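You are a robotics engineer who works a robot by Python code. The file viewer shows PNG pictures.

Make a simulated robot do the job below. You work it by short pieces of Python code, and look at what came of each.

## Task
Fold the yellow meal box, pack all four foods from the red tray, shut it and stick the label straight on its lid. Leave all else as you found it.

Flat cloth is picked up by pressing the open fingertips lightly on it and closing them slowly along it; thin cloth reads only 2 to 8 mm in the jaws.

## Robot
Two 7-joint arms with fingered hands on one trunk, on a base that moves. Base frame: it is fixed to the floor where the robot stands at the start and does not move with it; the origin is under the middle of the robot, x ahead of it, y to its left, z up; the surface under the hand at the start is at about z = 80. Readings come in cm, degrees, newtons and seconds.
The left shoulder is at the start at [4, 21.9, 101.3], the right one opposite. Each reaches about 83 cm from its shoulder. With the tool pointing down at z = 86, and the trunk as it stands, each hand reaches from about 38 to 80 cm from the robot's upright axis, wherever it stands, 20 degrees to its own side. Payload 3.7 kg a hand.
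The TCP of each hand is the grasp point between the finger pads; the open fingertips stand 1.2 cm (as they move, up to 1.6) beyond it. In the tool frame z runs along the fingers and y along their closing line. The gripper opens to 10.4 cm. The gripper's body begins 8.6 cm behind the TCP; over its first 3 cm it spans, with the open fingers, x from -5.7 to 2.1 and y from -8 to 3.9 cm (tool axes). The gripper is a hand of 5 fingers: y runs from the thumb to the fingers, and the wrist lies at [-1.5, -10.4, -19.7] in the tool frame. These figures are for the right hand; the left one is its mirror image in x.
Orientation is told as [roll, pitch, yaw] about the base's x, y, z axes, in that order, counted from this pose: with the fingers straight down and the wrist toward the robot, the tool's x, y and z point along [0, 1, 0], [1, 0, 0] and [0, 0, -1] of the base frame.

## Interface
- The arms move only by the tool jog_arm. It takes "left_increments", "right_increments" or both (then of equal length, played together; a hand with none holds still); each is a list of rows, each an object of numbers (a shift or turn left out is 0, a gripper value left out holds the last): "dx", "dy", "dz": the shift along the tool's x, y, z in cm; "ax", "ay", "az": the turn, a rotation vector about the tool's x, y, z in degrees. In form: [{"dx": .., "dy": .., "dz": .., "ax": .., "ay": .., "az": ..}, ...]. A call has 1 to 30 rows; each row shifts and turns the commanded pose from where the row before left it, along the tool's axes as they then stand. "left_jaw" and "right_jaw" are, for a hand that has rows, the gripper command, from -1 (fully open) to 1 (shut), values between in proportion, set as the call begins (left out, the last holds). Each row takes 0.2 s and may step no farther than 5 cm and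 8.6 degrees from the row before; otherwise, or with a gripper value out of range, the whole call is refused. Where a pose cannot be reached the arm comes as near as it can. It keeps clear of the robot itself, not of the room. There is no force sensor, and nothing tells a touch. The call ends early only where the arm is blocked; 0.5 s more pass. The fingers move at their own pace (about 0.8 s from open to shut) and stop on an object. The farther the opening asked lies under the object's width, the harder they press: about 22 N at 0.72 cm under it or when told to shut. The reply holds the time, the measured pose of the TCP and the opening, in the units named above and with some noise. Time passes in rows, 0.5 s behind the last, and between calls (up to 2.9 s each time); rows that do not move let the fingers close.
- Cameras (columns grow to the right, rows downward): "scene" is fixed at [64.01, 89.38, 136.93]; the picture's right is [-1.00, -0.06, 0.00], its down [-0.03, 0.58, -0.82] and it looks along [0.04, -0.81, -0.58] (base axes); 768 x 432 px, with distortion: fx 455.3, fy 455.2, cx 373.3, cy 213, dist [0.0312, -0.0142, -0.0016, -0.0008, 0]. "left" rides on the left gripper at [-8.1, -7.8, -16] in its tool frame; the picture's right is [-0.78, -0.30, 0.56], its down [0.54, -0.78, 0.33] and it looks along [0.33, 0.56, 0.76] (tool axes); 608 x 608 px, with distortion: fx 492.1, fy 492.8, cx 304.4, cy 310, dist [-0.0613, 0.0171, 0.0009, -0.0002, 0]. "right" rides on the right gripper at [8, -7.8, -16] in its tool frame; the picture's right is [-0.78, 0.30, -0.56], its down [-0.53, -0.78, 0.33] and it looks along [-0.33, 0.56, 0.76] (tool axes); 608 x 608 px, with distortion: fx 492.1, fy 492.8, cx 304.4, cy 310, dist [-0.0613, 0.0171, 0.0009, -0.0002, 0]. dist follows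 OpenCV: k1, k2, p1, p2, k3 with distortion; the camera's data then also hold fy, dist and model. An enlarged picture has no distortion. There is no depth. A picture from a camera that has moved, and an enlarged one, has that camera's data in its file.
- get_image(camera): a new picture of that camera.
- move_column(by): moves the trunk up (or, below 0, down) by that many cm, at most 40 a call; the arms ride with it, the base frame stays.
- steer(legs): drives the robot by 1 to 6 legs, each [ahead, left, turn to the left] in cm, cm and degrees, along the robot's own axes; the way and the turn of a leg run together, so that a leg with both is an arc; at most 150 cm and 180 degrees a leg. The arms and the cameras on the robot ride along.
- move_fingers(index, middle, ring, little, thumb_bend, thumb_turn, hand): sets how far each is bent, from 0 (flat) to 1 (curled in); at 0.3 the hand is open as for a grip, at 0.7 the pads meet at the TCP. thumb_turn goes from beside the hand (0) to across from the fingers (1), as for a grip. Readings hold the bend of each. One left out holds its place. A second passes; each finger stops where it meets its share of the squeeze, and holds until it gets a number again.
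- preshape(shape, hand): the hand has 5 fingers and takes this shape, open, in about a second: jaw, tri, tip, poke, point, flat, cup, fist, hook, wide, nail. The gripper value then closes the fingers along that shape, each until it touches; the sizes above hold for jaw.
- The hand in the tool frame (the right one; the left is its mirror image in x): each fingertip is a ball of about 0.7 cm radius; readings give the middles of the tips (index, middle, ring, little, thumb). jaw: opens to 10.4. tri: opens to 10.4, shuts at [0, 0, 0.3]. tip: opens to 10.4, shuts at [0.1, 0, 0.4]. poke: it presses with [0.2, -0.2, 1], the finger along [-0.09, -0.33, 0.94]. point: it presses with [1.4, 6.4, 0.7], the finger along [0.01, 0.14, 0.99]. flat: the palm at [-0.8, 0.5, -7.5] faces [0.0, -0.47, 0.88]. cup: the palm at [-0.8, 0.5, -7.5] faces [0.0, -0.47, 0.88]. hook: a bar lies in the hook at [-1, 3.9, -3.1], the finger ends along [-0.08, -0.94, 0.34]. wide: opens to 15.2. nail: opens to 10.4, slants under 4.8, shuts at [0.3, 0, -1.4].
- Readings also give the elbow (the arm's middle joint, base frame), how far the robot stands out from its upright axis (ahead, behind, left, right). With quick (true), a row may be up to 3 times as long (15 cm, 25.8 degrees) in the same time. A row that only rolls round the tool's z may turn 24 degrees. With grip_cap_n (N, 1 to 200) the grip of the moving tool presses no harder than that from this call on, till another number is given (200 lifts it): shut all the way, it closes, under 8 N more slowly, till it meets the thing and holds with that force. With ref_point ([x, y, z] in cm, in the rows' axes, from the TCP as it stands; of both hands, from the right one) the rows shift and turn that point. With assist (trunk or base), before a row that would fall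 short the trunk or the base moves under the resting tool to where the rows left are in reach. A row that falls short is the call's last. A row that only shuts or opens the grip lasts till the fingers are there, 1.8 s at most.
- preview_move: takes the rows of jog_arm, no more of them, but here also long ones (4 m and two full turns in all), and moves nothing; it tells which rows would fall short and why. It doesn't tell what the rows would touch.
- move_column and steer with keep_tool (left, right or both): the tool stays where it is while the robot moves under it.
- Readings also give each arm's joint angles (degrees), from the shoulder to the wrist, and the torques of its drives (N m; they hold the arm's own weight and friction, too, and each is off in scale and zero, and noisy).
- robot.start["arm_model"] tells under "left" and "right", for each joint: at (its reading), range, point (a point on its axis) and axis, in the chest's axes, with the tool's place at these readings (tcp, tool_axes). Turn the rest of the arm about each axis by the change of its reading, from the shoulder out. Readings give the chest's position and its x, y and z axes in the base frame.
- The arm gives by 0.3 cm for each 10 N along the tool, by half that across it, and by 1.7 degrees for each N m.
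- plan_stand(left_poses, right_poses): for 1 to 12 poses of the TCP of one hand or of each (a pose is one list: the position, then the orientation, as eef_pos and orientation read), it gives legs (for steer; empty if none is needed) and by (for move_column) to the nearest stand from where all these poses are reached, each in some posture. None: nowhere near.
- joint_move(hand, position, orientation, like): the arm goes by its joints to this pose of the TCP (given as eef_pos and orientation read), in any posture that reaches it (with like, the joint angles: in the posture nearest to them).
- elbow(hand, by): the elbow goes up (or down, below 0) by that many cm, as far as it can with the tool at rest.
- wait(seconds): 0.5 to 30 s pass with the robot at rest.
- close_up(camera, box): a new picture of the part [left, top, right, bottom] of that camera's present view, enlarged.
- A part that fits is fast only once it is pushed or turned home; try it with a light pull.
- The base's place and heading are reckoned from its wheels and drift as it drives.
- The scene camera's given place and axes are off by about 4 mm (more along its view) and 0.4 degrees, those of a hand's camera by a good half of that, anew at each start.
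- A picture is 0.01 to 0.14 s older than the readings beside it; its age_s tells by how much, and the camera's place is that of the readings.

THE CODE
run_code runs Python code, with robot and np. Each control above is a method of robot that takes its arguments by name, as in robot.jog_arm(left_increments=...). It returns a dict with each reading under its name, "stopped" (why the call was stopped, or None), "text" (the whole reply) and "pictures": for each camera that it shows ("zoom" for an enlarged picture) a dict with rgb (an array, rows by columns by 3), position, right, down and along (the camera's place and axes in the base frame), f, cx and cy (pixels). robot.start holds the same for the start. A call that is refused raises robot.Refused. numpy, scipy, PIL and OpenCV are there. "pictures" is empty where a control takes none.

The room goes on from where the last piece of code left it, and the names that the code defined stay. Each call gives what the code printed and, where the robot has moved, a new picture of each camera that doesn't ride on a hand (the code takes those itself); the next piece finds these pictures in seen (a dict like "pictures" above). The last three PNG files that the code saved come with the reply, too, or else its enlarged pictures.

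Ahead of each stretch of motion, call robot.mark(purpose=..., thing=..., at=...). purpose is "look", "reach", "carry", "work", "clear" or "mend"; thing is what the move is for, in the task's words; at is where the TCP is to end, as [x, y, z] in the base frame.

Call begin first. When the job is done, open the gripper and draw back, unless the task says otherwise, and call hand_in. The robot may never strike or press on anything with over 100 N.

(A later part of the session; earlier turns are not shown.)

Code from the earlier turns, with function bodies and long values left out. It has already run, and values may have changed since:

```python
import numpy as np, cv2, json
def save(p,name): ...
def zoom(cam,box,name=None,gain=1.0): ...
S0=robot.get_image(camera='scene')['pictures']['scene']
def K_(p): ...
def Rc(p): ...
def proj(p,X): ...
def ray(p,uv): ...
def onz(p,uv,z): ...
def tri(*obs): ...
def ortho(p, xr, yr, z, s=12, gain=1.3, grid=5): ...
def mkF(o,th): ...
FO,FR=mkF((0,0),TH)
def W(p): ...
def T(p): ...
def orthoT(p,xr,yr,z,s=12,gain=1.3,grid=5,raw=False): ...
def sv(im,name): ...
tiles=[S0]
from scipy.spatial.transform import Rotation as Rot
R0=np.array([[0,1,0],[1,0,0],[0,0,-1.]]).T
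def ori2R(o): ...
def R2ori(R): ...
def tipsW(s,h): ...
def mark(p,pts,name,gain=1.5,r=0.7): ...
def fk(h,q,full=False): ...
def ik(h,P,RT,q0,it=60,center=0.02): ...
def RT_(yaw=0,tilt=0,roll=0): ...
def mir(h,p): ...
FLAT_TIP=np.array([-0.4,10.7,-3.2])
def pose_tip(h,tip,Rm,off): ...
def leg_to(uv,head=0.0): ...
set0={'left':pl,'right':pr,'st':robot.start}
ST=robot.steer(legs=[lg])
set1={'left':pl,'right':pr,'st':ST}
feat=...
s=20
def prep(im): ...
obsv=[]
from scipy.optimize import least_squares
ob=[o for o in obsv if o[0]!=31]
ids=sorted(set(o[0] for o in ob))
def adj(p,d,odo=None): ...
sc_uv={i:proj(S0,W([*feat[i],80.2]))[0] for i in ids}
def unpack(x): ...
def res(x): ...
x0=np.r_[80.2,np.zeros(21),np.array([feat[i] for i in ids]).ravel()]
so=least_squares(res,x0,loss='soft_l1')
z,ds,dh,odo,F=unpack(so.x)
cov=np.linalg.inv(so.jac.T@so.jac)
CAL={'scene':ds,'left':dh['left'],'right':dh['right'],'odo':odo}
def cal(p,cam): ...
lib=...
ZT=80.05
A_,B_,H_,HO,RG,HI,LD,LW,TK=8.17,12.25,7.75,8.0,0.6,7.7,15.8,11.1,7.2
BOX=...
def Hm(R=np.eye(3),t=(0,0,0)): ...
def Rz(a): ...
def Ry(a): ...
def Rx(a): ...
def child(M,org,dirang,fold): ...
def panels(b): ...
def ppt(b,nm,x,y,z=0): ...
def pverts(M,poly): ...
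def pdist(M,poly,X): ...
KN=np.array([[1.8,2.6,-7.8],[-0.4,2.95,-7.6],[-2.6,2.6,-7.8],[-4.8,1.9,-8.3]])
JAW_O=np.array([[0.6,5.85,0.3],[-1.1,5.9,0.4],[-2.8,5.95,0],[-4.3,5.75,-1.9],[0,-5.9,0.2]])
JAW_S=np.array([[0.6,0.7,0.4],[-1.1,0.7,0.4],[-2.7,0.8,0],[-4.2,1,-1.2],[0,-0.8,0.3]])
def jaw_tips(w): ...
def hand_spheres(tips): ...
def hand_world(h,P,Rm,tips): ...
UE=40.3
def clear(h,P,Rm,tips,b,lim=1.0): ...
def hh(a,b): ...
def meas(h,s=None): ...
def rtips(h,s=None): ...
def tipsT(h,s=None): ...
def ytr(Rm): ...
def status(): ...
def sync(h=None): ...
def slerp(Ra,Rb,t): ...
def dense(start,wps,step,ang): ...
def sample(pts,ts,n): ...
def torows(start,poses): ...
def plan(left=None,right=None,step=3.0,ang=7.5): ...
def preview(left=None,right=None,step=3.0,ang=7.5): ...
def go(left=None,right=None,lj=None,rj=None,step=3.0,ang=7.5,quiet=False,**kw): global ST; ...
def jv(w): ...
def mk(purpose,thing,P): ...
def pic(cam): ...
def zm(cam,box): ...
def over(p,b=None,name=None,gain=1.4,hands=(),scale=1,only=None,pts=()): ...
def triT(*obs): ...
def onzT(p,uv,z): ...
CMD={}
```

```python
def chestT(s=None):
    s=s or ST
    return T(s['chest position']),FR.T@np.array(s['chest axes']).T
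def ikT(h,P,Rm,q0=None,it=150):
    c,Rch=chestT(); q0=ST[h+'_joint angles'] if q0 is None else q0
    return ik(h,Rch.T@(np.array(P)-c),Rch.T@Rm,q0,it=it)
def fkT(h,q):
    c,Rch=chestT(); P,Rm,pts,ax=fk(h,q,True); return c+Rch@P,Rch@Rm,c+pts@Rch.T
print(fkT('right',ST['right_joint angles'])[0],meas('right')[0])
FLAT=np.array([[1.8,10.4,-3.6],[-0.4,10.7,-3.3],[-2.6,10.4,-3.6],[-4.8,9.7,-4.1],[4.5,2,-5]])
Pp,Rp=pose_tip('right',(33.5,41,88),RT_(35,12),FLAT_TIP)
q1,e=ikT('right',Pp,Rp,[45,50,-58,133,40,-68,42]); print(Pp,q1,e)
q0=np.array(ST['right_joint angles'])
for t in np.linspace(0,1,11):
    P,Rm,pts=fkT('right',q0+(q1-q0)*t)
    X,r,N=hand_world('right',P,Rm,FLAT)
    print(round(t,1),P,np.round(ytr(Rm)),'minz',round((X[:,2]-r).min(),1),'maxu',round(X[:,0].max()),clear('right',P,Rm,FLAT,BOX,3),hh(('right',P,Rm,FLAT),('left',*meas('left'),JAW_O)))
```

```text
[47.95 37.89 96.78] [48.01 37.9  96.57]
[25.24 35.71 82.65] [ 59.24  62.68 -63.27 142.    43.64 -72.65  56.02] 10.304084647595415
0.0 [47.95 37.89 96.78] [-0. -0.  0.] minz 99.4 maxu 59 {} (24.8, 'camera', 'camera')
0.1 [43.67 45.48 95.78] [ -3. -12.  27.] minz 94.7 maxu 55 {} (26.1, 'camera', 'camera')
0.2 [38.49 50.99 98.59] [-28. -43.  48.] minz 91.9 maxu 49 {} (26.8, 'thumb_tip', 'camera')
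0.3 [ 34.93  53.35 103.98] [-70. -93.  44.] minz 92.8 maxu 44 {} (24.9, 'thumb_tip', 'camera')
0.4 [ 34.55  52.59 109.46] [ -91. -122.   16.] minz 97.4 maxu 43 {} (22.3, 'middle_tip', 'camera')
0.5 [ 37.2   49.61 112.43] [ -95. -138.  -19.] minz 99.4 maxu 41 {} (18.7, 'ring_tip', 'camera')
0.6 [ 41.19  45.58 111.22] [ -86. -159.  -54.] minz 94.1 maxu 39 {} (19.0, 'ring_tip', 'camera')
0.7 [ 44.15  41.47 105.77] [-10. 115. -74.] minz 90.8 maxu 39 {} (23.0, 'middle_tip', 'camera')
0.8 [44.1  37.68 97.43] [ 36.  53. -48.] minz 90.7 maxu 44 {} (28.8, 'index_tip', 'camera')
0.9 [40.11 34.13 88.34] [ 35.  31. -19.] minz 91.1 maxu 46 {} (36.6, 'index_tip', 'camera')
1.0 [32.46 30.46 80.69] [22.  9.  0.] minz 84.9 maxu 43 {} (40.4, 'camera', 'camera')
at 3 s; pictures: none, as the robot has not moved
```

```python
KN[1]=[-0.4,3.2,-7.7]
Ph=np.array([51.5,38,90.0]); Rh=RT_(55,0)
q1,e=ikT('right',Ph,Rh,[68,40,-69,106,64,-50,15]); print(q1,e)
for t in np.linspace(0,1,11):
    P,Rm,pts=fkT('right',q0+(q1-q0)*t)
    X,r,N=hand_world('right',P,Rm,JAW_O)
    print(round(t,1),P,np.round(ytr(Rm)),'minz',round((X[:,2]-r).min(),1),'maxu',round(X[:,0].max()),hh(('right',P,Rm,JAW_O),('left',*meas('left'),JAW_O)))
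tl=jaw_tips(4.5)
def front_pose(th,tilt,v=48.5,yaw=-25,r=5.2,dz=0):
    b=dict(BOX,F=th); tip=ppt(b,'F',r,0,-0.88); tip[1]=v; tip[2]+=dz
    return pose_tip('left',tip,RT_(yaw,tilt),tl[4])
q=None
for th,tilt,dz in [(0,72,-2.4),(15,72,-1),(30,72,0),(45,65,0),(60,55,0),(75,43,0),(90,30,0),(105,20,0),(120,10,0)]:
    P,Rm=front_pose(th,tilt,dz=dz); q,e=ikT('left',P,Rm,q)
    print(th,P,np.round(q).astype(int),round(e,2),clear('left',P,Rm,tl,dict(BOX,F=th)),hh(('left',P,Rm,tl),('right',np.array([51.5,38,81.2]),Rh,jaw_tips(2))))
```

```text
[ 87.55  29.19 -69.48  75.92  89.13 -71.72  -9.84] 1.5958280755727623e-07
0.0 [47.95 37.89 96.78] [-0. -0.  0.] minz 95.7 maxu 54 (24.8, 'camera', 'camera')
0.1 [44.25 46.76 97.33] [  0. -13.  26.] minz 94.2 maxu 51 (25.4, 'camera', 'camera')
0.2 [ 40.64  53.47 102.69] [-19. -41.  50.] minz 97.2 maxu 47 (21.6, 'thumb_tip', 'camera')
0.3 [ 39.98  56.45 111.17] [-69. -97.  53.] minz 102.9 maxu 46 (18.2, 'thumb_tip', 'camera')
0.4 [ 43.68  55.3  119.35] [ -98. -131.   28.] minz 107.9 maxu 51 (17.5, 'ring_tip', 'camera')
0.5 [ 50.91  50.96 123.63] [-107. -146.   -6.] minz 107.3 maxu 53 (22.7, 'little_m', 'camera')
0.6 [ 58.97  45.34 121.92] [-109. -156.  -42.] minz 104.6 maxu 60 (29.3, 'little_p', 'camera')
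0.7 [ 64.53  40.49 114.65] [ -96. -178.  -78.] minz 100.1 maxu 65 (36.4, 'little_p', 'camera')
0.8 [ 65.17  37.77 104.5 ] [ 52.  27. -65.] minz 98.9 maxu 67 (38.3, 'wrist', 'camera')
0.9 [60.32 37.3  95.24] [ 56.  13. -31.] minz 93.2 maxu 65 (36.7, 'camera', 'camera')
1.0 [51.49 38.   90.  ] [55.  0.  0.] minz 88.9 maxu 59 (35.4, 'camera', 'camera')
0 [38.7  48.21 79.81] [-11   5 -22 118 -32   4  33] 0.0 {} (12.7, 'index_tip', 'index_p')
15 [38.65 48.21 82.58] [ -8   8 -24 122 -31  -3  35] 0.0 {'F': ('thumb_m', 0.6)} (11.9, 'index_tip', 'palm')
30 [38.96 48.21 84.93] [ -5  10 -26 125 -30  -9  36] 0.0 {'F': ('thumb_tip', 0.0)} (11.2, 'index_tip', 'palm')
45 [39.92 48.06 86.04] [  4  17 -32 129 -24 -26  37] 0.0 {'F': ('thumb_tip', 0.0)} (9.9, 'index_tip', 'palm')
60 [41.29 47.86 86.82] [ 17  21 -37 131 -12 -46  35] 0.0 {'F': ('thumb_tip', 0.0)} (8.2, 'index_tip', 'palm')
75 [42.92 47.64 87.18] [ 30  21 -39 129   2 -63  33] 0.0 {'F': ('thumb_tip', 0.0)} (6.3, 'index_tip', 'palm')
90 [44.64 47.45 87.08] [ 42  19 -40 122  16 -77  31] 0.0 {'F': ('thumb_tip', 0.0)} (4.6, 'index_d', 'palm')
105 [46.26 47.34 86.67] [ 50  17 -41 114  25 -84  31] 0.0 {'F': ('thumb_tip', 0.0)} (3.0, 'index_m', 'palm')
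120 [47.76 47.27 85.87] [ 58  15 -44 103  33 -89  30] 0.0 {'F': ('thumb_tip', 0.0)} (1.8, 'index_m', 'palm')
at 3 s; pictures: none, as the robot has not moved
```

```python
def jm(h,P,Rm,like=None):
    global ST
    kw={} if like is None else {'like':[float(x) for x in like]}
    ST=robot.joint_move(hand=h,position=[float(x) for x in W(P)],orientation=[float(x) for x in R2ori(FR@Rm)],**kw)
    CMD[h]=(np.array(P,float),Rm); status()
Ph=np.array([51.3,37.5,88.0]); Rh=RT_(55,0)
q1,e=ikT('right',Ph,Rh,[80,40,-75,85,85,-60,0]); print(q1,e)
mk('reach','yellow meal box',Ph)
try:
    jm('right',Ph,Rh,q1)
except robot.Refused as ex: print('refused',ex)
```

```text
[ 87.04  31.11 -72.81  77.68  90.21 -68.27 -10.02] 1.7994458467159355e-05
t 9.6 stopped None
left P [38.7  83.78 96.76] ytr [-0.1 -0.1 -0.1] err [-0.04  0.1  -0.03] [-0.1 -0.1  0. ] w 10.37 q [  58   60  -14  109   66 -107   24] tau [10.06, 5.18, 4.73, 1.2, -0.37, 0.71, 0.06]
   tips [[44.53, 83.18, 96.41], [44.6, 84.86, 96.36], [44.77, 86.53, 96.69], [44.48, 88.08, 98.65], [32.8, 83.76, 96.58]] bend [0.3, 0.3, 0.3, 0.3, 0.3, 0.97]
right P [51.46 37.58 88.05] ytr [55.2 -0.   0. ] err [0.16 0.08 0.05] [0.  0.  0.2] w 10.36 q [ 88  31 -73  78  91 -68 -10] tau [12.78, 0.84, 6.54, 0.19, 0.04, 0.31, -0.14]
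   tips [[54.25, 42.67, 87.74], [55.7, 41.77, 87.67], [57.09, 40.8, 88.06], [58.27, 39.85, 89.98], [48.07, 32.75, 87.87]] bend [0.3, 0.3, 0.3, 0.3, 0.3, 0.97]
at 10 s; pictures: scene
```

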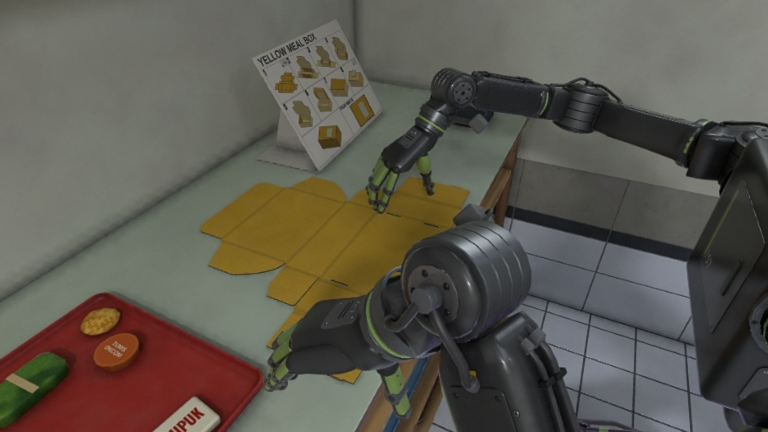

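```python
def thumbpose(tip,yaw,tilt,h='left'): return pose_tip(h,tip,RT_(yaw,tilt),tl[4])
wl=[thumbpose((32.5,62,85),-25,45),thumbpose((33.3,52,78.5),-30,66),(*thumbpose((38.2,50,76.9),-30,70),2.0)]
wr=[(np.array([51.3,37.5,82.3]),Rh,0.6),(np.array([51.3,37.5,81.15]),Rh,0.3)]
S=plan(wl,wr)
for (P,Rm),(P2,R2) in zip(S['left'],S['right']): print(P,P2[2].round(1),clear('left',P,Rm,tl,BOX,2))
preview(wl,wr)
```

```text
[38.21 81.01 95.67] 87.5 {}
[37.68 78.34 94.54] 86.9 {}
[37.15 75.67 93.42] 86.4 {}
[36.61 73.   92.29] 85.9 {}
[36.08 70.33 91.17] 85.3 {}
[35.55 67.67 90.04] 84.8 {}
[35.02 65.   88.92] 84.3 {}
[34.49 62.33 87.79] 83.7 {}
[34.25 59.75 86.43] 83.2 {}
[34.22 57.25 84.89] 82.7 {}
[34.19 54.74 83.34] 82.2 {'F': ('thumb_tip', 1.7)}
[34.16 52.23 81.8 ] 82.0 {'F': ('thumb_tip', 1.7)}
[35.39 51.01 80.95] 81.7 {'F': ('thumb_tip', 1.4)}
[37.14 50.31 80.38] 81.4 {'F': ('thumb_m', 1.1)}
[38.88 49.61 79.81] 81.2 {'F': ('thumb_m', 1.0), 'eFL': ('palm', 2.0), 'table': ('thumb_tip', 1.3)}
rows 15 left hand would fall short: row 6, 7, 8, 9, 10, 11, 12 (row 6: joint 4 at its end (1 is at the shoulder); short by 1.4 cm and 3.0 degrees; another posture of the arm reaches the last pose; with assist the robot looks for a place from which the rows are in reach)
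left fingertips at the last pose, as now bent (base frame): [[56.1, 28.1, 85.3], [57.5, 29.0, 85.3], [58.7, 30.3, 85.6], [58.7, 32.8, 85.9], [54.1, 31.8, 74.3]]
right fingertips at the last pose, as now bent (base frame): [[66.5, 17.8, 80.9], [67.5, 16.4, 80.8], [68.4, 15.0, 81.2], [69.0, 13.6, 83.1], [56.9, 11.1, 81.0]]
at 10 s; pictures: scene
```

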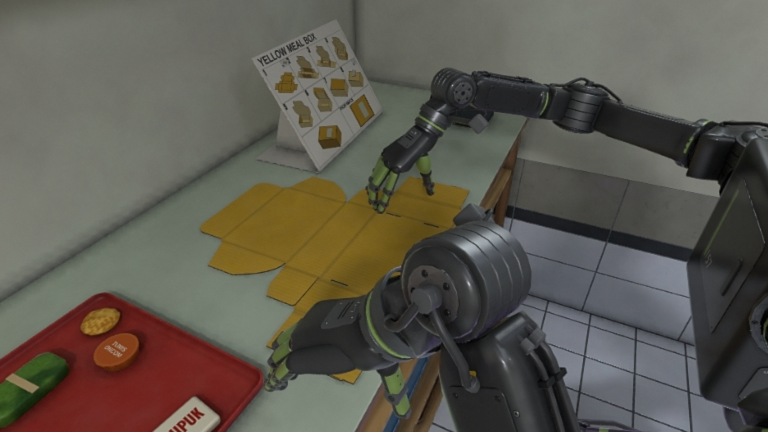

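```python
def swd(h,P,Rm):
    c,Rch=chestT(); sh=c+Rch@np.array([3.83,21.8 if h=='left' else -22.05,0.05])
    return round(float(np.linalg.norm(P+Rm@mir(h,[-1.5,-10.45,-19.7])-sh)),1)
wl=[thumbpose((33.5,55,85),-22,20),thumbpose((33.6,50,79),-28,48),(*thumbpose((35.5,49.5,77.3),-30,64),2.0),(*thumbpose((38.2,49.5,76.9),-30,70),2.0)]
S=plan(wl,wr)
for (P,Rm),(P2,R2) in zip(S['left'],S['right']): print(P,P2[2].round(1),swd('left',P,Rm),clear('left',P,Rm,tl,BOX,2),hh(('left',P,Rm,tl),('right',P2,R2,jaw_tips(2))))
preview(wl,wr)
```

```text
[38.49 80.9  95.81] 87.6 36.6 {} (34.1, 'camera', 'camera')
[38.23 78.12 94.82] 87.1 34.6 {} (32.1, 'camera', 'camera')
[37.98 75.35 93.84] 86.7 32.7 {} (30.1, 'camera', 'camera')
[37.73 72.57 92.86] 86.2 30.9 {} (28.3, 'camera', 'camera')
[37.48 69.79 91.87] 85.8 29.3 {} (26.5, 'camera', 'camera')
[37.22 67.02 90.89] 85.3 27.9 {} (24.8, 'index_p', 'palm')
[36.97 64.24 89.91] 84.9 26.7 {} (22.5, 'index_p', 'palm')
[36.72 61.46 88.92] 84.4 25.8 {} (20.2, 'index_p', 'palm')
[36.47 58.69 87.94] 84.0 25.2 {} (18.2, 'index_p', 'palm')
[36.21 55.91 86.95] 83.6 25.0 {} (15.9, 'palm', 'camera')
[35.97 53.6  85.89] 83.1 24.5 {} (14.3, 'palm', 'camera')
[35.76 52.35 84.63] 82.7 23.5 {} (14.3, 'palm', 'camera')
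[35.54 51.1  83.38] 82.3 23.5 {'F': ('thumb_tip', 1.5)} (14.2, 'index_p', 'camera')
[35.33 49.85 82.12] 82.0 24.5 {'F': ('thumb_tip', 1.1)} (14.3, 'index_p', 'camera')
[35.45 49.11 81.15] 81.8 26.4 {'F': ('thumb_tip', 1.3)} (14.6, 'index_p', 'camera')
[36.02 49.02 80.56] 81.6 28.8 {'F': ('thumb_m', 1.3)} (14.8, 'middle_tip', 'index_p')
[36.93 48.99 80.05] 81.4 31.6 {'F': ('thumb_m', 1.4)} (14.3, 'middle_tip', 'index_p')
[38.88 49.11 79.81] 81.2 34.5 {'F': ('thumb_m', 1.0), 'eFL': ('palm', 1.9), 'table': ('thumb_tip', 1.3)} (12.9, 'index_tip', 'index_p')
rows 18 every row is in reach
left fingertips at the last pose, as now bent (base frame): [[55.9, 27.7, 85.3], [57.3, 28.6, 85.3], [58.5, 29.9, 85.6], [58.5, 32.3, 85.9], [53.9, 31.3, 74.3]]
right fingertips at the last pose, as now bent (base frame): [[66.5, 17.8, 80.9], [67.5, 16.4, 80.8], [68.4, 15.0, 81.2], [69.0, 13.6, 83.1], [56.9, 11.1, 81.0]]
at 10 s; pictures: scene
```

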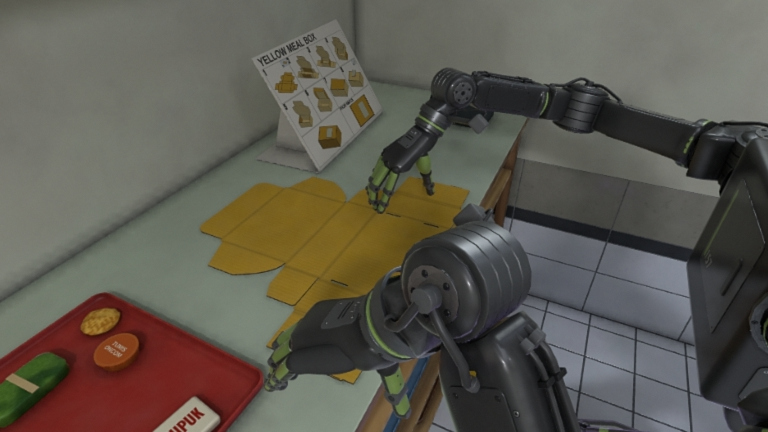

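```python
mk('reach','yellow meal box',wl[-1][0])
go(wl,wr,lj=jv(4.5),rj=jv(2.0))
over(pic('left'),BOX,'a.png'); over(pic('right'),BOX,'b.png'); over(zm('scene',[300,130,600,330]),BOX,'c.png')
```

```text
t 14.3 stopped None
left P [38.69 49.04 80.01] ytr [-30.2  70.    0.2] err [-0.19 -0.07  0.2 ] [ 0.1 -0.1 -0.2] w 4.48 q [ -6  15 -24 119 -63   1  74] tau [4.63, 0.52, 1.29, 7.32, -0.07, 0.28, 0.12]
   tips [[39.6, 47.86, 82.54], [40.44, 49.31, 82.62], [41.0, 50.91, 82.87], [40.79, 52.67, 83.4], [38.07, 49.42, 77.04]] bend [0.53, 0.53, 0.53, 0.53, 0.52, 1.0]
right P [51.24 37.44 81.5 ] ytr [55.2  0.1  0. ] err [-0.06 -0.06  0.35] [ 0.1 -0.1  0.2] w 2.04 q [ 81  32 -76  79  88 -62 -11] tau [10.36, 0.14, 4.93, -0.12, -0.16, 0.0, -0.21]
   tips [[51.79, 39.14, 81.15], [53.2, 38.24, 81.14], [54.44, 37.29, 81.51], [55.79, 36.7, 82.75], [50.24, 36.09, 81.15]] bend [0.63, 0.62, 0.62, 0.62, 0.62, 1.0]
at 14 s; pictures: scene, a.png, b.png, c.png
```

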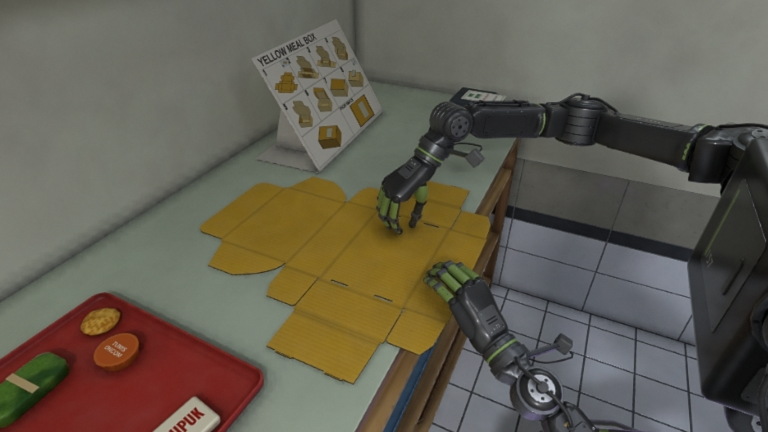

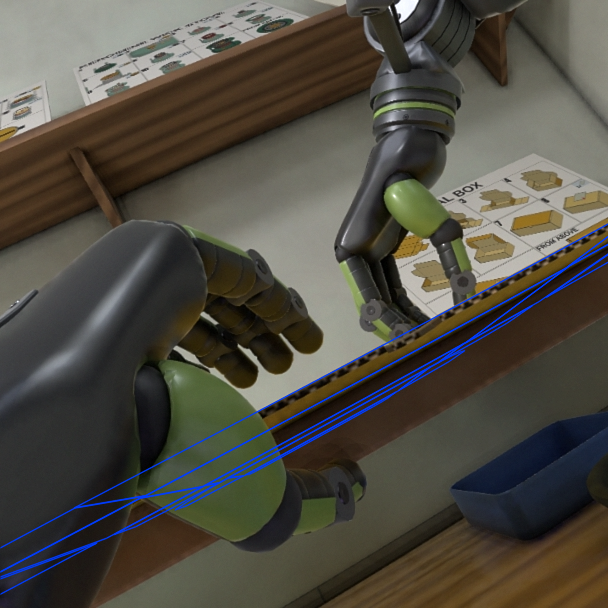

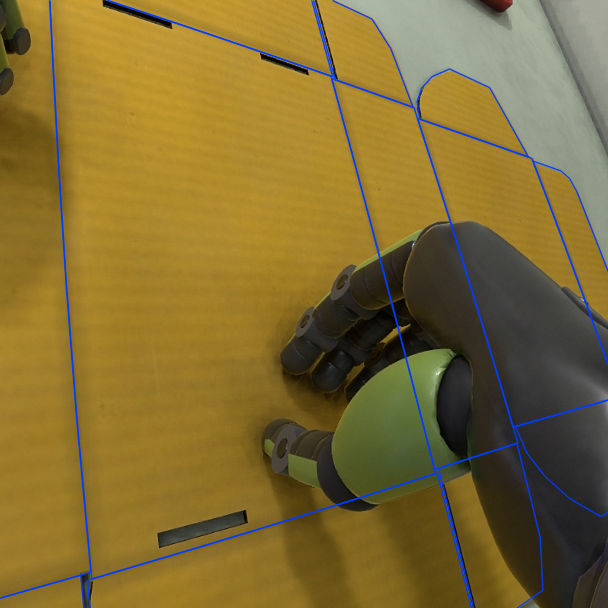

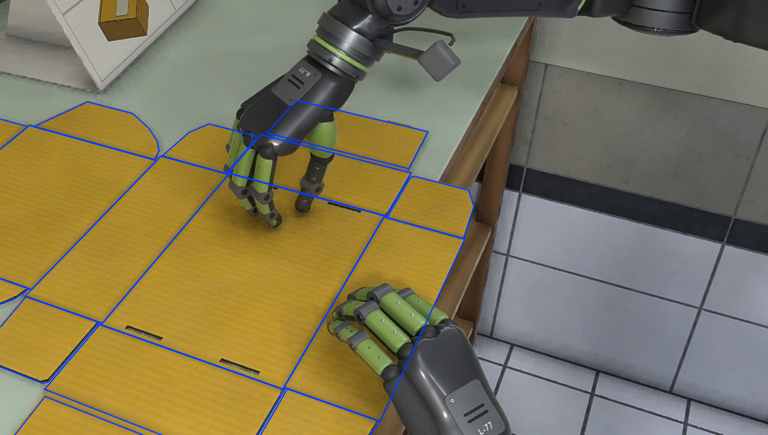

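```python
tl=rtips('left'); print(tl)
wl=[front_pose(th,tilt,v=49.5,yaw=-30,dz=dz) for th,tilt,dz in [(15,70,-1),(30,68,0),(45,62,0),(60,53,0),(75,42,0),(90,31,0),(105,21,0),(115,14,0)]]
wr=[(np.array([51.3,37.5,80.95]),Rh,0.2)]
for (P,Rm),th in zip(wl,[15,30,45,60,75,90,105,115]): print(th,P,clear('left',P,Rm,tl,dict(BOX,F=th)),hh(('left',P,Rm,tl),('right',*meas('right'),rtips('right'))))
preview(wl,None,step=1.3,ang=5)
```

```text
[[ 0.55  2.85  0.43]
 [-1.12  2.92  0.4 ]
 [-2.79  3.04  0.01]
 [-4.2   3.17 -1.17]
 [-0.01 -3.04  0.33]]
15 [38.66 49.13 82.62] {'F': ('thumb_m', 0.5)} (12.4, 'index_tip', 'palm')
30 [39.05 49.07 84.93] {'F': ('thumb_m', -0.0)} (11.5, 'index_tip', 'palm')
45 [39.96 48.92 86.04] {'F': ('thumb_tip', 0.0)} (10.3, 'index_tip', 'palm')
60 [41.27 48.71 86.84] {'F': ('thumb_tip', 0.0)} (8.7, 'index_tip', 'palm')
75 [42.84 48.47 87.22] {'F': ('thumb_tip', 0.0)} (7.1, 'index_tip', 'palm')
90 [44.5  48.27 87.2 ] {'F': ('thumb_tip', 0.0)} (5.6, 'index_d', 'palm')
105 [46.13 48.13 86.8 ] {'F': ('thumb_tip', 0.0)} (4.1, 'index_m', 'palm')
115 [47.16 48.06 86.29] {'F': ('thumb_tip', 0.0)} (3.3, 'index_m', 'palm')
rows 15 every row is in reach
left fingertips at the last pose, as now bent (base frame): [[63.4, 22.9, 86.8], [64.8, 23.9, 86.8], [66.1, 24.9, 87.2], [67.2, 25.9, 88.4], [60.5, 27.9, 85.4]]
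at 14 s; pictures: scene
```

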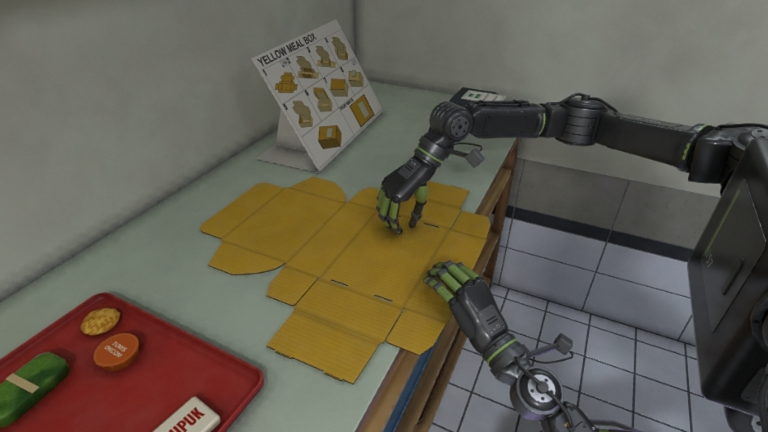

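```python
mk('work','yellow meal box',wl[-1][0])
go(wl[:4],[(np.array([51.3,37.5,80.9]),Rh,0.25),(np.array([51.3,37.5,80.89]),Rh,0.002)],step=1.3,ang=5)
b=dict(BOX,F=60)
over(pic('left'),b,'a.png'); over(pic('right'),b,'b.png'); over(zm('scene',[300,130,600,330]),b,'c.png')
```

```text
t 16.2 stopped None
left P [41.16 48.74 86.78] ytr [-29.8  52.6   0. ] err [-0.11  0.03 -0.06] [0.2 0.3 0.2] w 4.73 q [ 35  40 -54 132 -12 -46  60] tau [12.32, 1.4, 6.92, 5.5, -1.5, 1.18, 0.15]
   tips [[42.68, 47.23, 88.78], [43.53, 48.67, 88.86], [44.16, 50.23, 89.19], [44.11, 51.89, 90.01], [39.61, 49.77, 83.9]] bend [0.53, 0.53, 0.53, 0.53, 0.51, 1.0]
right P [51.55 37.54 81.84] ytr [54.8  0.9 -0.1] err [0.25 0.04 0.95] [ 0.7 -0.6 -0.2] w 1.99 q [ 81  32 -75  79  88 -61 -11] tau [6.66, 0.78, 0.88, 0.47, -0.01, -1.37, -0.27]
   tips [[52.11, 39.24, 81.52], [53.51, 38.33, 81.51], [54.74, 37.37, 81.88], [56.08, 36.76, 83.13], [50.5, 36.01, 81.58]] bend [0.63, 0.62, 0.62, 0.62, 0.62, 1.0]
at 17 s; pictures: scene, a.png, b.png, c.png
```

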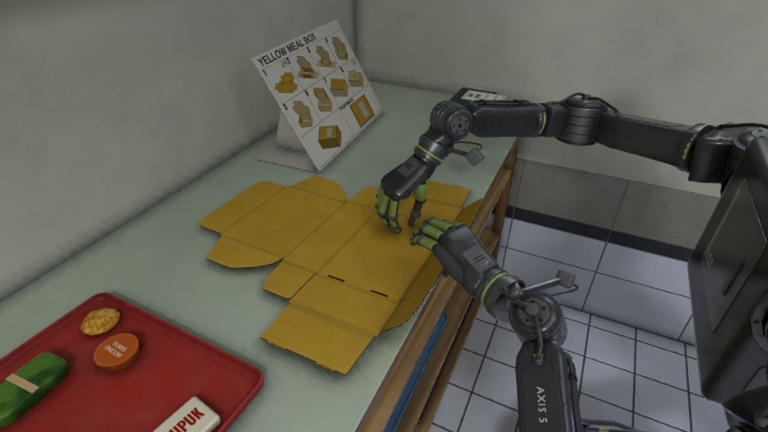

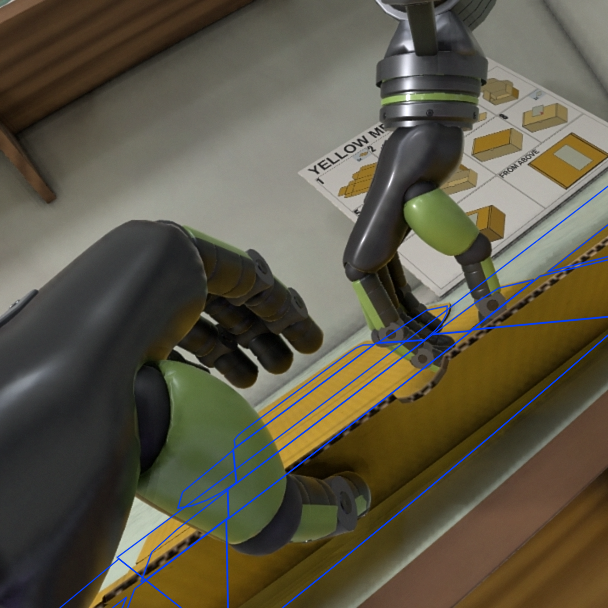

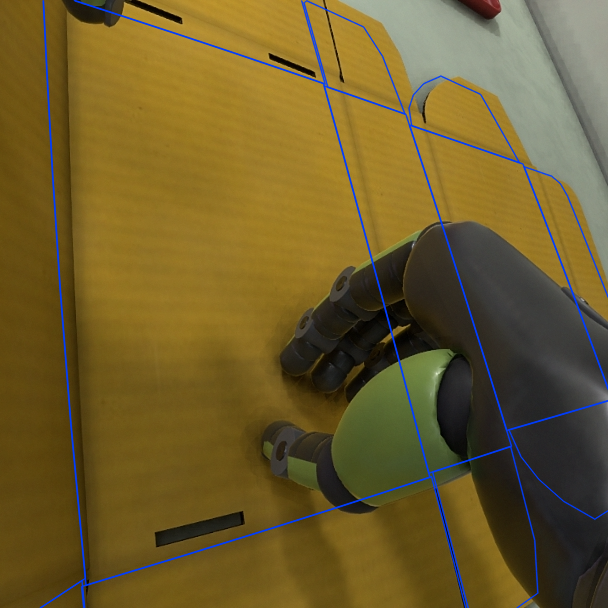

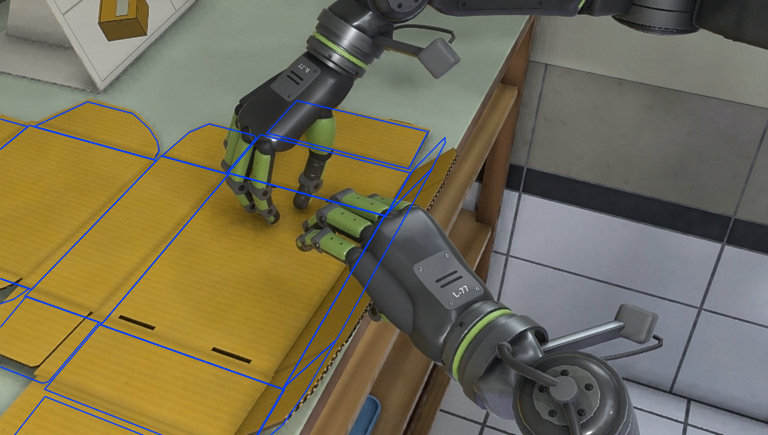

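```python
def jacT(h,q):
    P,Rm,pts,ax=fk(h,q,True); c,Rch=chestT()
    return Rch@np.cross(ax,P-pts).T/100, Rch@ax.T
Jv,Jw=jacT('right',ST['right_joint angles'])
dt=np.array(ST['right_joint torques'])-np.array([12.6,0.84,6.5,0.19,0.04,0.31,-0.14])
wt=np.array([1,1,1,1,4,4,4.])
print('force on right hand',np.linalg.lstsq((Jv.T*wt[:,None]),-dt*wt,rcond=None)[0])
def fitbox(b0,free,obs,prior=None):
    # obs: (picture, panel, x, y, (px,py))
    def f(x):
        b=dict(b0,**dict(zip(free,x))); r=[]
        P=panels(b)
        for p,nm,xx,yy,uv in obs:
            X=W((P[nm][0]@np.array([xx,yy,0,1]))[:3]); d=(X-p['position'])@np.array(p['along'])
            r+=list((proj(p,X)[0]-np.array(uv))*d/p['f']/0.15)
        for k,xv in zip(free,x): r.append((xv-b0[k])/(prior or {}).get(k,50))
        return np.array(r)
    so=least_squares(f,[b0[k] for k in free],loss='soft_l1')
    b=dict(b0,**dict(zip(free,[float(v) for v in so.x])))
    print({k:round(b[k],2) for k in free},'res cm',np.round(np.linalg.norm(so.fun[:2*len(obs)].reshape(-1,2),axis=1)*0.15,2))
    return b
zs=zm('scene',[190,150,530,390]); over(zs,None,'a.png')
pL=pic('left'); pR=pic('right')
for rv,ru,lv,w,yaw in [(37.5,51.3,44,2.5,-30),(41,53,46.5,2.5,-30),(42,54,46,2.5,-30),(43,54,46,2.5,-20),(43,54,46,2.5,-40),(44,54.5,45,2.5,-30)]:
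    tl2=jaw_tips(w); b=dict(BOX,F=118); tip=ppt(b,'F',6.2,0,-0.88); tip[1]=lv
    P,Rm=pose_tip('left',tip,RT_(yaw,18),tl2[4])
    print(rv,ru,lv,hh(('left',P,Rm,tl2),('right',np.array([ru,rv,81.4]),Rh,rtips('right'))),hh(('left',P,Rm,tl2),('right',np.array([ru,rv,81.4]),RT_(75,0),rtips('right'))),clear('right',np.array([ru,rv,81.4]),Rh,rtips('right'),b,2))
```

```text
force on right hand [ 2.96  0.66 11.  ]
37.5 51.3 44 (0.5, 'index_m', 'palm') (-0.3, 'index_m', 'palm') {'floor': ('middle_tip', 0.1), 'F': ('thumb_p', 0.9), 'table': ('middle_tip', 0.3)}
41 53 46.5 (1.2, 'middle_m', 'palm') (0.5, 'middle_m', 'palm') {'floor': ('middle_tip', 0.1), 'table': ('middle_tip', 0.3)}
42 54 46 (1.2, 'middle_p', 'palm') (0.5, 'ring_m', 'palm') {'floor': ('middle_tip', 0.1), 'K': ('little_tip', 1.9), 'table': ('middle_tip', 0.3)}
43 54 46 (0.8, 'palm', 'camera') (0.6, 'ring_m', 'palm') {'floor': ('middle_tip', 0.1), 'K': ('little_tip', 1.9), 'table': ('middle_tip', 0.3)}
43 54 46 (0.3, 'ring_m', 'palm') (0.0, 'little_d', 'palm') {'floor': ('middle_tip', 0.1), 'K': ('little_tip', 1.9), 'table': ('middle_tip', 0.3)}
44 54.5 45 (-0.6, 'palm', 'camera') (0.1, 'little_m', 'palm') {'floor': ('middle_tip', 0.1), 'K': ('ring_tip', 1.5), 'table': ('middle_tip', 0.3)}
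at 17 s; pictures: a.png
```

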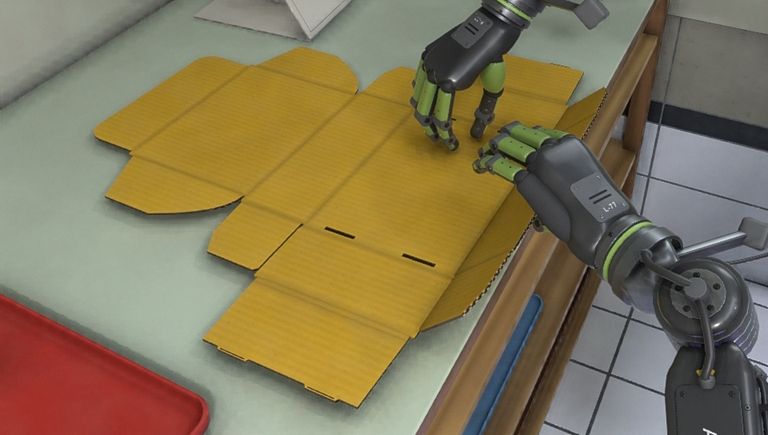

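```python
b1=fitbox(dict(BOX,F=45),['u','v','yaw','z','pitch','roll','F','K','oL'],[
 (zs,'iL',HI,-7.6,(203,339)),(zs,'iL',HI,7.6,(358,405)),(zs,'dL',7,-12.8,(105,196)),(zs,'dL',7,-6.9,(148,211)),(zs,'eKL',7.75,-6.1,(207,251)),
 (zs,'dR',7,12.8,(303,47)),(zs,'iR',HI,-7.6,(583,70)),(zs,'floor',A_,B_,(302,223)),(zs,'oL',HO,8.3,(413,337)),(zs,'eFR',7.75,-6.1,(607,88)),(zs,'eFL',7.75,6.1,(459,318)),(zs,'L',LD,LW,(131,152))],prior=dict(K=3,oL=3))
over(zs,b1,'a.png')
for tilt in [18,30,40,50]:
  for lv in [44,45.5]:
    tl2=jaw_tips(2.8); b=dict(BOX,F=120); tip=ppt(b,'F',6.2,0,-0.88); tip[1]=lv
    P,Rm=pose_tip('left',tip,RT_(-30,tilt),tl2[4])
    print(tilt,lv,swd('left',P,Rm),hh(('left',P,Rm,tl2),('right',*meas('right'),rtips('right'))),clear('left',P,Rm,tl2,b,2),clear('right',*meas('right'),rtips('right'),b,2))
```

```text
{'u': 52.09, 'v': 44.89, 'yaw': -1.43, 'z': 80.87, 'pitch': 1.73, 'roll': 1.46, 'F': 39.61, 'K': 1.29, 'oL': -0.18} res cm [0.16 0.23 0.1  0.23 0.18 0.32 0.27 0.09 0.1  0.11 0.51 0.11]
18 44 40.3 (0.2, 'middle_m', 'palm') {'F': ('thumb_tip', 0.0)} {'floor': ('middle_tip', 0.6), 'F': ('thumb_p', 1.0), 'table': ('middle_tip', 0.8)}
18 45.5 39.8 (1.0, 'index_m', 'palm') {'F': ('thumb_tip', 0.0)} {'floor': ('middle_tip', 0.6), 'F': ('thumb_p', 1.0), 'table': ('middle_tip', 0.8)}
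30 44 37.3 (0.9, 'middle_m', 'palm') {'F': ('thumb_tip', 0.0)} {'floor': ('middle_tip', 0.6), 'F': ('thumb_p', 1.0), 'table': ('middle_tip', 0.8)}
30 45.5 36.7 (1.7, 'index_m', 'palm') {'F': ('thumb_tip', 0.0)} {'floor': ('middle_tip', 0.6), 'F': ('thumb_p', 1.0), 'table': ('middle_tip', 0.8)}
40 44 35.6 (1.6, 'middle_d', 'palm') {'F': ('thumb_tip', 0.0)} {'floor': ('middle_tip', 0.6), 'F': ('thumb_p', 1.0), 'table': ('middle_tip', 0.8)}
40 45.5 35.1 (2.4, 'index_tip', 'palm') {'F': ('thumb_tip', 0.0)} {'floor': ('middle_tip', 0.6), 'F': ('thumb_p', 1.0), 'table': ('middle_tip', 0.8)}
50 44 34.9 (2.0, 'index_tip', 'palm') {'F': ('thumb_tip', 0.0)} {'floor': ('middle_tip', 0.6), 'F': ('thumb_p', 1.0), 'table': ('middle_tip', 0.8)}
50 45.5 34.4 (2.8, 'index_tip', 'palm') {'F': ('thumb_tip', 0.0)} {'floor': ('middle_tip', 0.6), 'F': ('thumb_p', 1.0), 'table': ('middle_tip', 0.8)}
at 17 s; pictures: a.png
```

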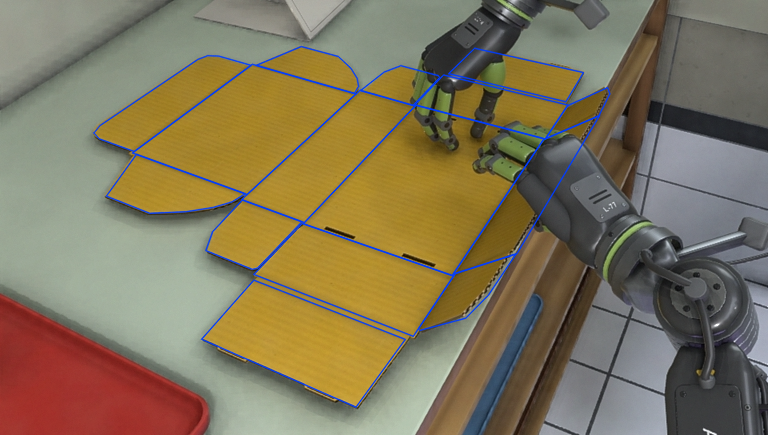

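```python
BOX.update(u=52.05,v=44.9,yaw=-1.4)
wl=[thumbpose((38.6,48.8,81.2),-30,56),thumbpose((38.4,44.3,80.6),-30,58)]
for P,Rm in wl: print(clear('left',P,Rm,tl,dict(BOX,F=25)),swd('left',P,Rm))
mk('mend','yellow meal box',wl[-1][0])
go(wl,None,step=2.0)
zs=zm('scene',[190,150,530,390]); over(zs,dict(BOX,F=25),'a.png')
over(pic('left'),dict(BOX,F=25),'b.png',only=['F','floor','eFR'])
```

```text
{'F': ('thumb_m', -0.1)} 29.6
{'F': ('thumb_m', 0.4)} 31.4
t 18.8 stopped None
left P [39.54 43.69 83.31] ytr [-29.8  58.    0.1] err [-0.01  0.06 -0.04] [ 0.  -0.   0.2] w 4.49 q [ 24  29 -56 126 -33 -42  62] tau [8.11, 0.48, 3.63, 5.83, -0.78, 0.54, 0.06]
   tips [[40.89, 42.28, 85.5], [41.73, 43.72, 85.58], [42.33, 45.3, 85.89], [42.22, 46.99, 86.62], [38.38, 44.36, 80.58]] bend [0.53, 0.53, 0.53, 0.53, 0.52, 1.0]
right P [51.25 37.5  81.58] ytr [55.   0.2 -0.2] err [-0.05  0.    0.69] [ 0.  -0.3 -0. ] w 2.2 q [ 81  32 -76  79  87 -61 -11] tau [9.62, 0.47, 3.12, 0.42, 0.0, -0.32, -0.08]
   tips [[51.8, 39.19, 81.23], [53.21, 38.29, 81.23], [54.45, 37.34, 81.61], [55.79, 36.75, 82.85], [50.38, 36.04, 81.28]] bend [0.63, 0.62, 0.62, 0.62, 0.61, 1.0]
at 19 s; pictures: scene, a.png, b.png
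```

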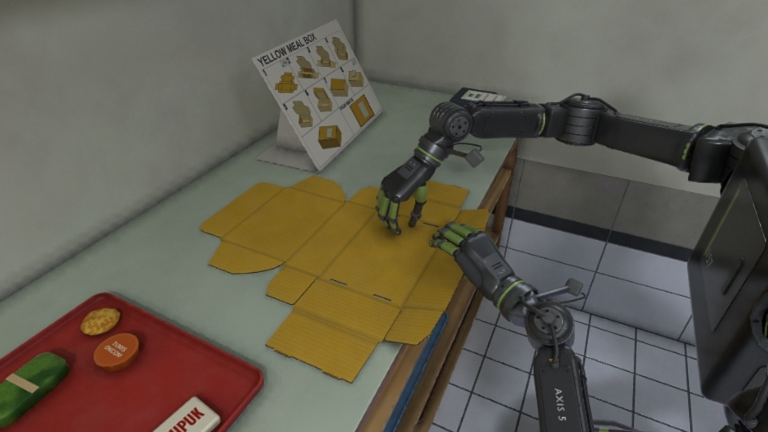

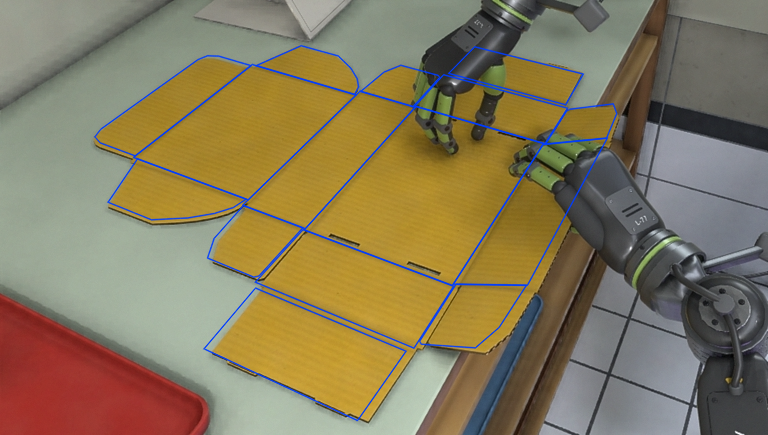

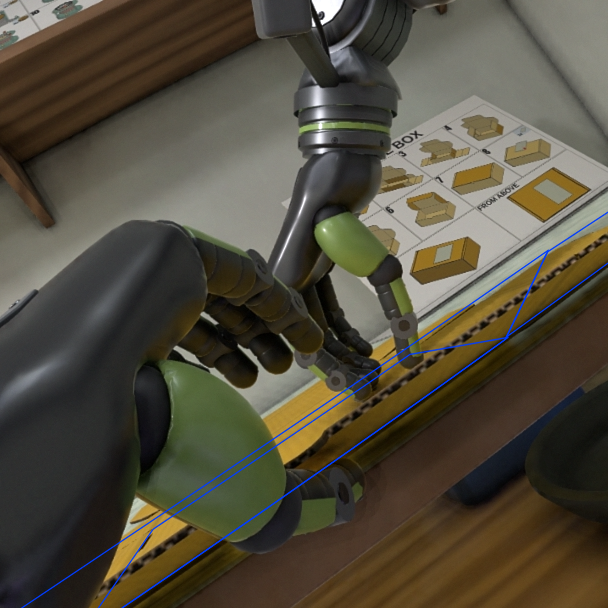

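```python
over(zs,None,'a.png')
b1=fitbox(dict(BOX,F=20),['u','v','yaw','F'],[
 (zs,'iL',HI,-7.6,(212,354)),(zs,'iL',HI,7.6,(367,421)),(zs,'dL',7,-12.8,(108,206)),(zs,'dL',7,-6.9,(155,222)),(zs,'eKL',7.75,-6.1,(209,260)),
 (zs,'dR',7,12.8,(302,47)),(zs,'iR',HI,-7.6,(582,71)),(zs,'eFR',7.75,-6.1,(615,107)),(zs,'eFL',7.75,6.1,(487,353))])
over(zs,b1,'b.png')
```

```text
{'u': 51.72, 'v': 44.77, 'yaw': -0.45, 'F': 18.53} res cm [0.21 0.06 0.19 0.11 0.27 0.35 0.17 0.01 0.05]
at 19 s; pictures: a.png, b.png
```

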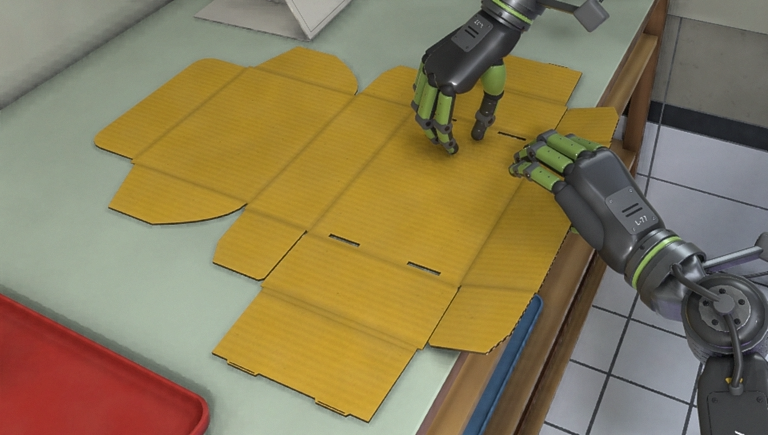

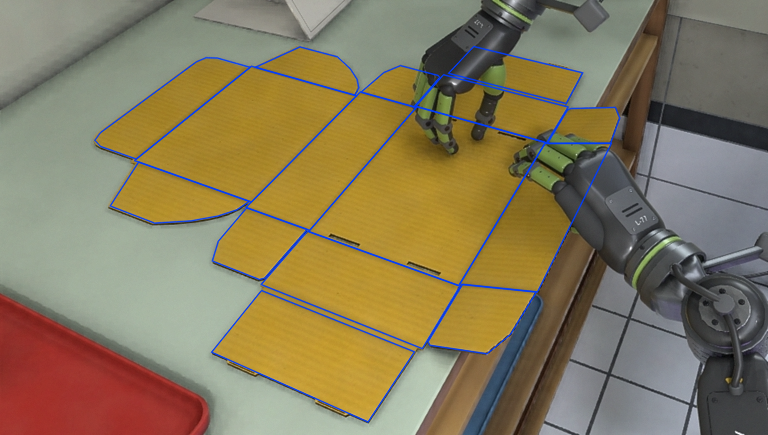

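```python
BOX.update(u=51.65,v=44.85,yaw=-0.45)
tl=jaw_tips(3.2)
seq=[(28,60,5.5),(45,58,5.5),(60,55,5.45),(75,51,5.4),(90,47,5.35),(105,43,5.3),(120,40,5.25)]
wl=[front_pose(th,tilt,v=44.2,yaw=-30,r=r) for th,tilt,r in seq]
for (P,Rm),s_ in zip(wl,seq): print(s_,P,swd('left',P,Rm),clear('left',P,Rm,tl,dict(BOX,F=s_[0])),hh(('left',P,Rm,tl),('right',*meas('right'),rtips('right'))))
mk('work','yellow meal box',wl[-1][0])
go(wl,[(np.array([51.3,37.5,80.7]),Rh,0.2),(np.array([51.3,37.5,80.69]),Rh,0.0013)],lj=jv(3.2),step=1.2,ang=5)
b=dict(BOX,F=120)
zs=zm('scene',[190,150,530,390]); over(zs,b,'a.png'); over(pic('right'),b,'b.png'); over(pic('left'),b,'c.png',only=['F','floor','eFR'])
```

```text
(28, 60, 5.5) [39.04 43.72 84.14] 31.0 {'F': ('thumb_m', -0.1)} (8.7, 'index_p', 'camera')
(45, 58, 5.5) [39.86 43.69 85.57] 30.6 {'F': ('thumb_tip', 0.0)} (7.4, 'index_p', 'camera')
(60, 55, 5.45) [40.98 43.63 86.53] 30.7 {'F': ('thumb_tip', 0.0)} (6.5, 'index_p', 'camera')
(75, 51, 5.4) [42.34 43.56 87.15] 31.4 {'F': ('thumb_tip', 0.0)} (5.5, 'middle_tip', 'palm')
(90, 47, 5.35) [43.83 43.49 87.42] 32.5 {'F': ('thumb_tip', 0.0)} (4.0, 'middle_tip', 'palm')
(105, 43, 5.3) [45.34 43.43 87.31] 34.0 {'F': ('thumb_tip', 0.0)} (2.6, 'middle_tip', 'palm')
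(120, 40, 5.25) [46.77 43.38 86.87] 35.6 {'F': ('thumb_tip', 0.0)} (1.5, 'index_d', 'palm')
t 21.1 stopped None
left P [46.36 43.25 87.21] ytr [-30.   39.9   0. ] err [-0.4  -0.13  0.34] [ 0.   0.1 -0. ] w 3.13 q [ 52  26 -58 118   9 -58  49] tau [12.88, 1.24, 7.08, 1.68, -1.51, 0.58, -0.07]
   tips [[47.8, 41.75, 88.35], [48.63, 43.18, 88.39], [49.29, 44.59, 88.75], [49.51, 46.43, 89.73], [44.81, 44.09, 85.23]] bend [0.57, 0.58, 0.58, 0.58, 0.58, 1.0]
right P [51.42 37.49 81.35] ytr [55.1  0.6 -0.2] err [ 0.12 -0.01  0.66] [ 0.4 -0.5  0.1] w 1.91 q [ 81  32 -76  79  87 -61 -11] tau [7.91, 0.12, 2.58, 0.12, 0.04, -0.98, -0.2]
   tips [[51.87, 39.18, 81.08], [53.24, 38.23, 81.03], [54.62, 37.33, 81.39], [55.96, 36.73, 82.64], [50.69, 36.43, 81.14]] bend [0.64, 0.63, 0.62, 0.62, 0.64, 1.0]
at 21 s; pictures: scene, a.png, b.png, c.png
```

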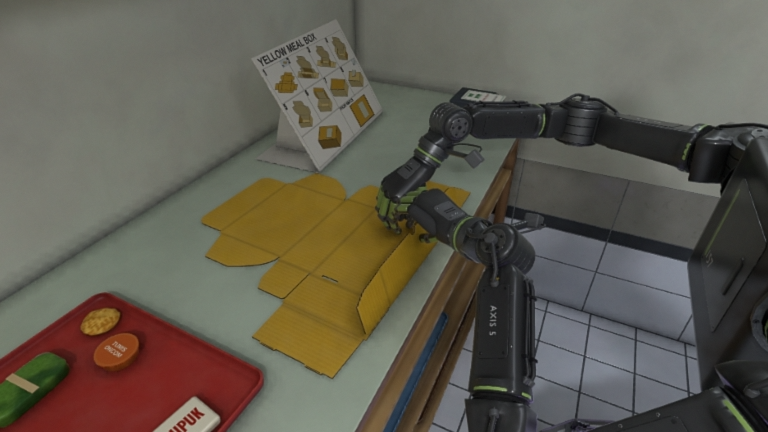

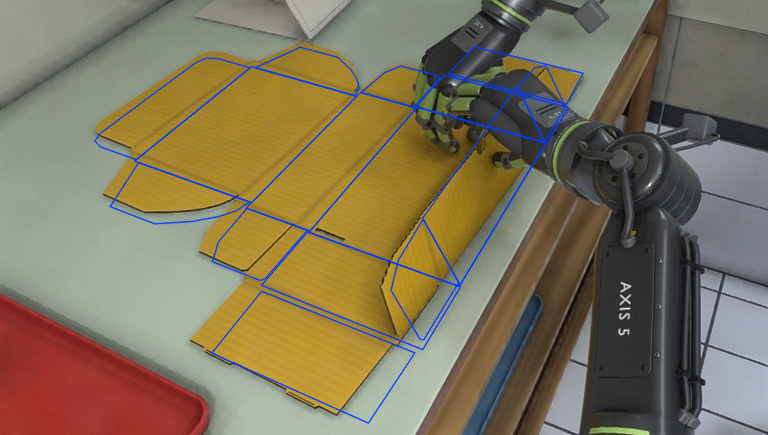

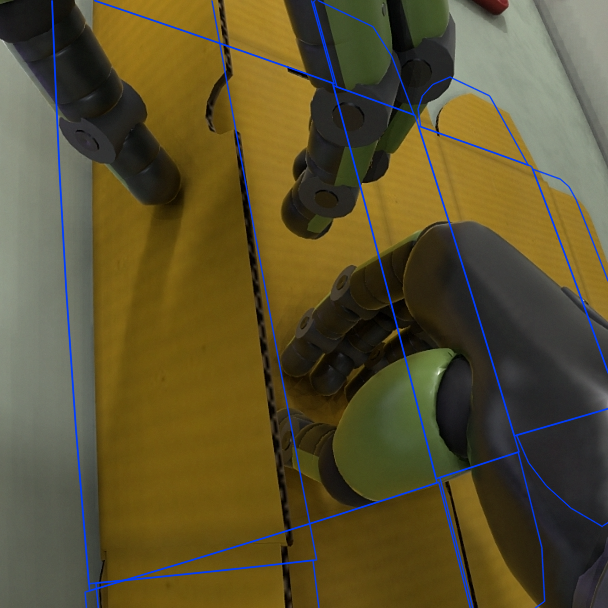

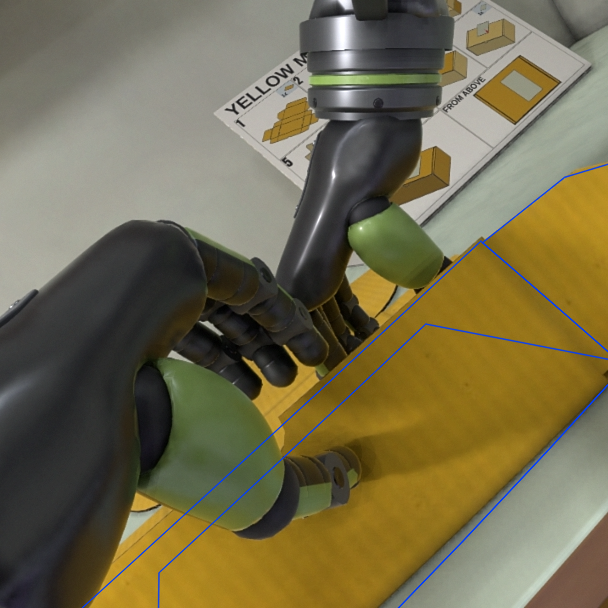

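```python
over(zs,None,'a.png')
pR=pic('right')
b1=fitbox(dict(BOX,F=105),['u','v','yaw','F'],[
 (zs,'iL',HI,-7.6,(190,340)),(zs,'iL',HI,7.6,(336,411)),(zs,'dL',7,-12.8,(103,194)),(zs,'dL',7,-6.9,(146,211)),(zs,'eKL',7.75,-6.1,(199,250)),
 (zs,'dR',7,12.8,(311,42)),(zs,'iR',HI,-7.6,(586,73)),(zs,'eFL',7.75,6.1,(381,283)),(zs,'eFL',7.75,.65,(395,333)),(pR,'F',H_,12.05,(288,544))])
over(zs,b1,'b.png'); over(zm('scene',[270,140,370,200]),None,'c.png')
```

```text
{'u': 52.72, 'v': 44.93, 'yaw': -3.53, 'F': 106.55} res cm [0.1  0.25 0.31 0.07 0.04 0.83 0.36 0.23 0.16 0.29]
at 21 s; pictures: a.png, b.png, c.png
```

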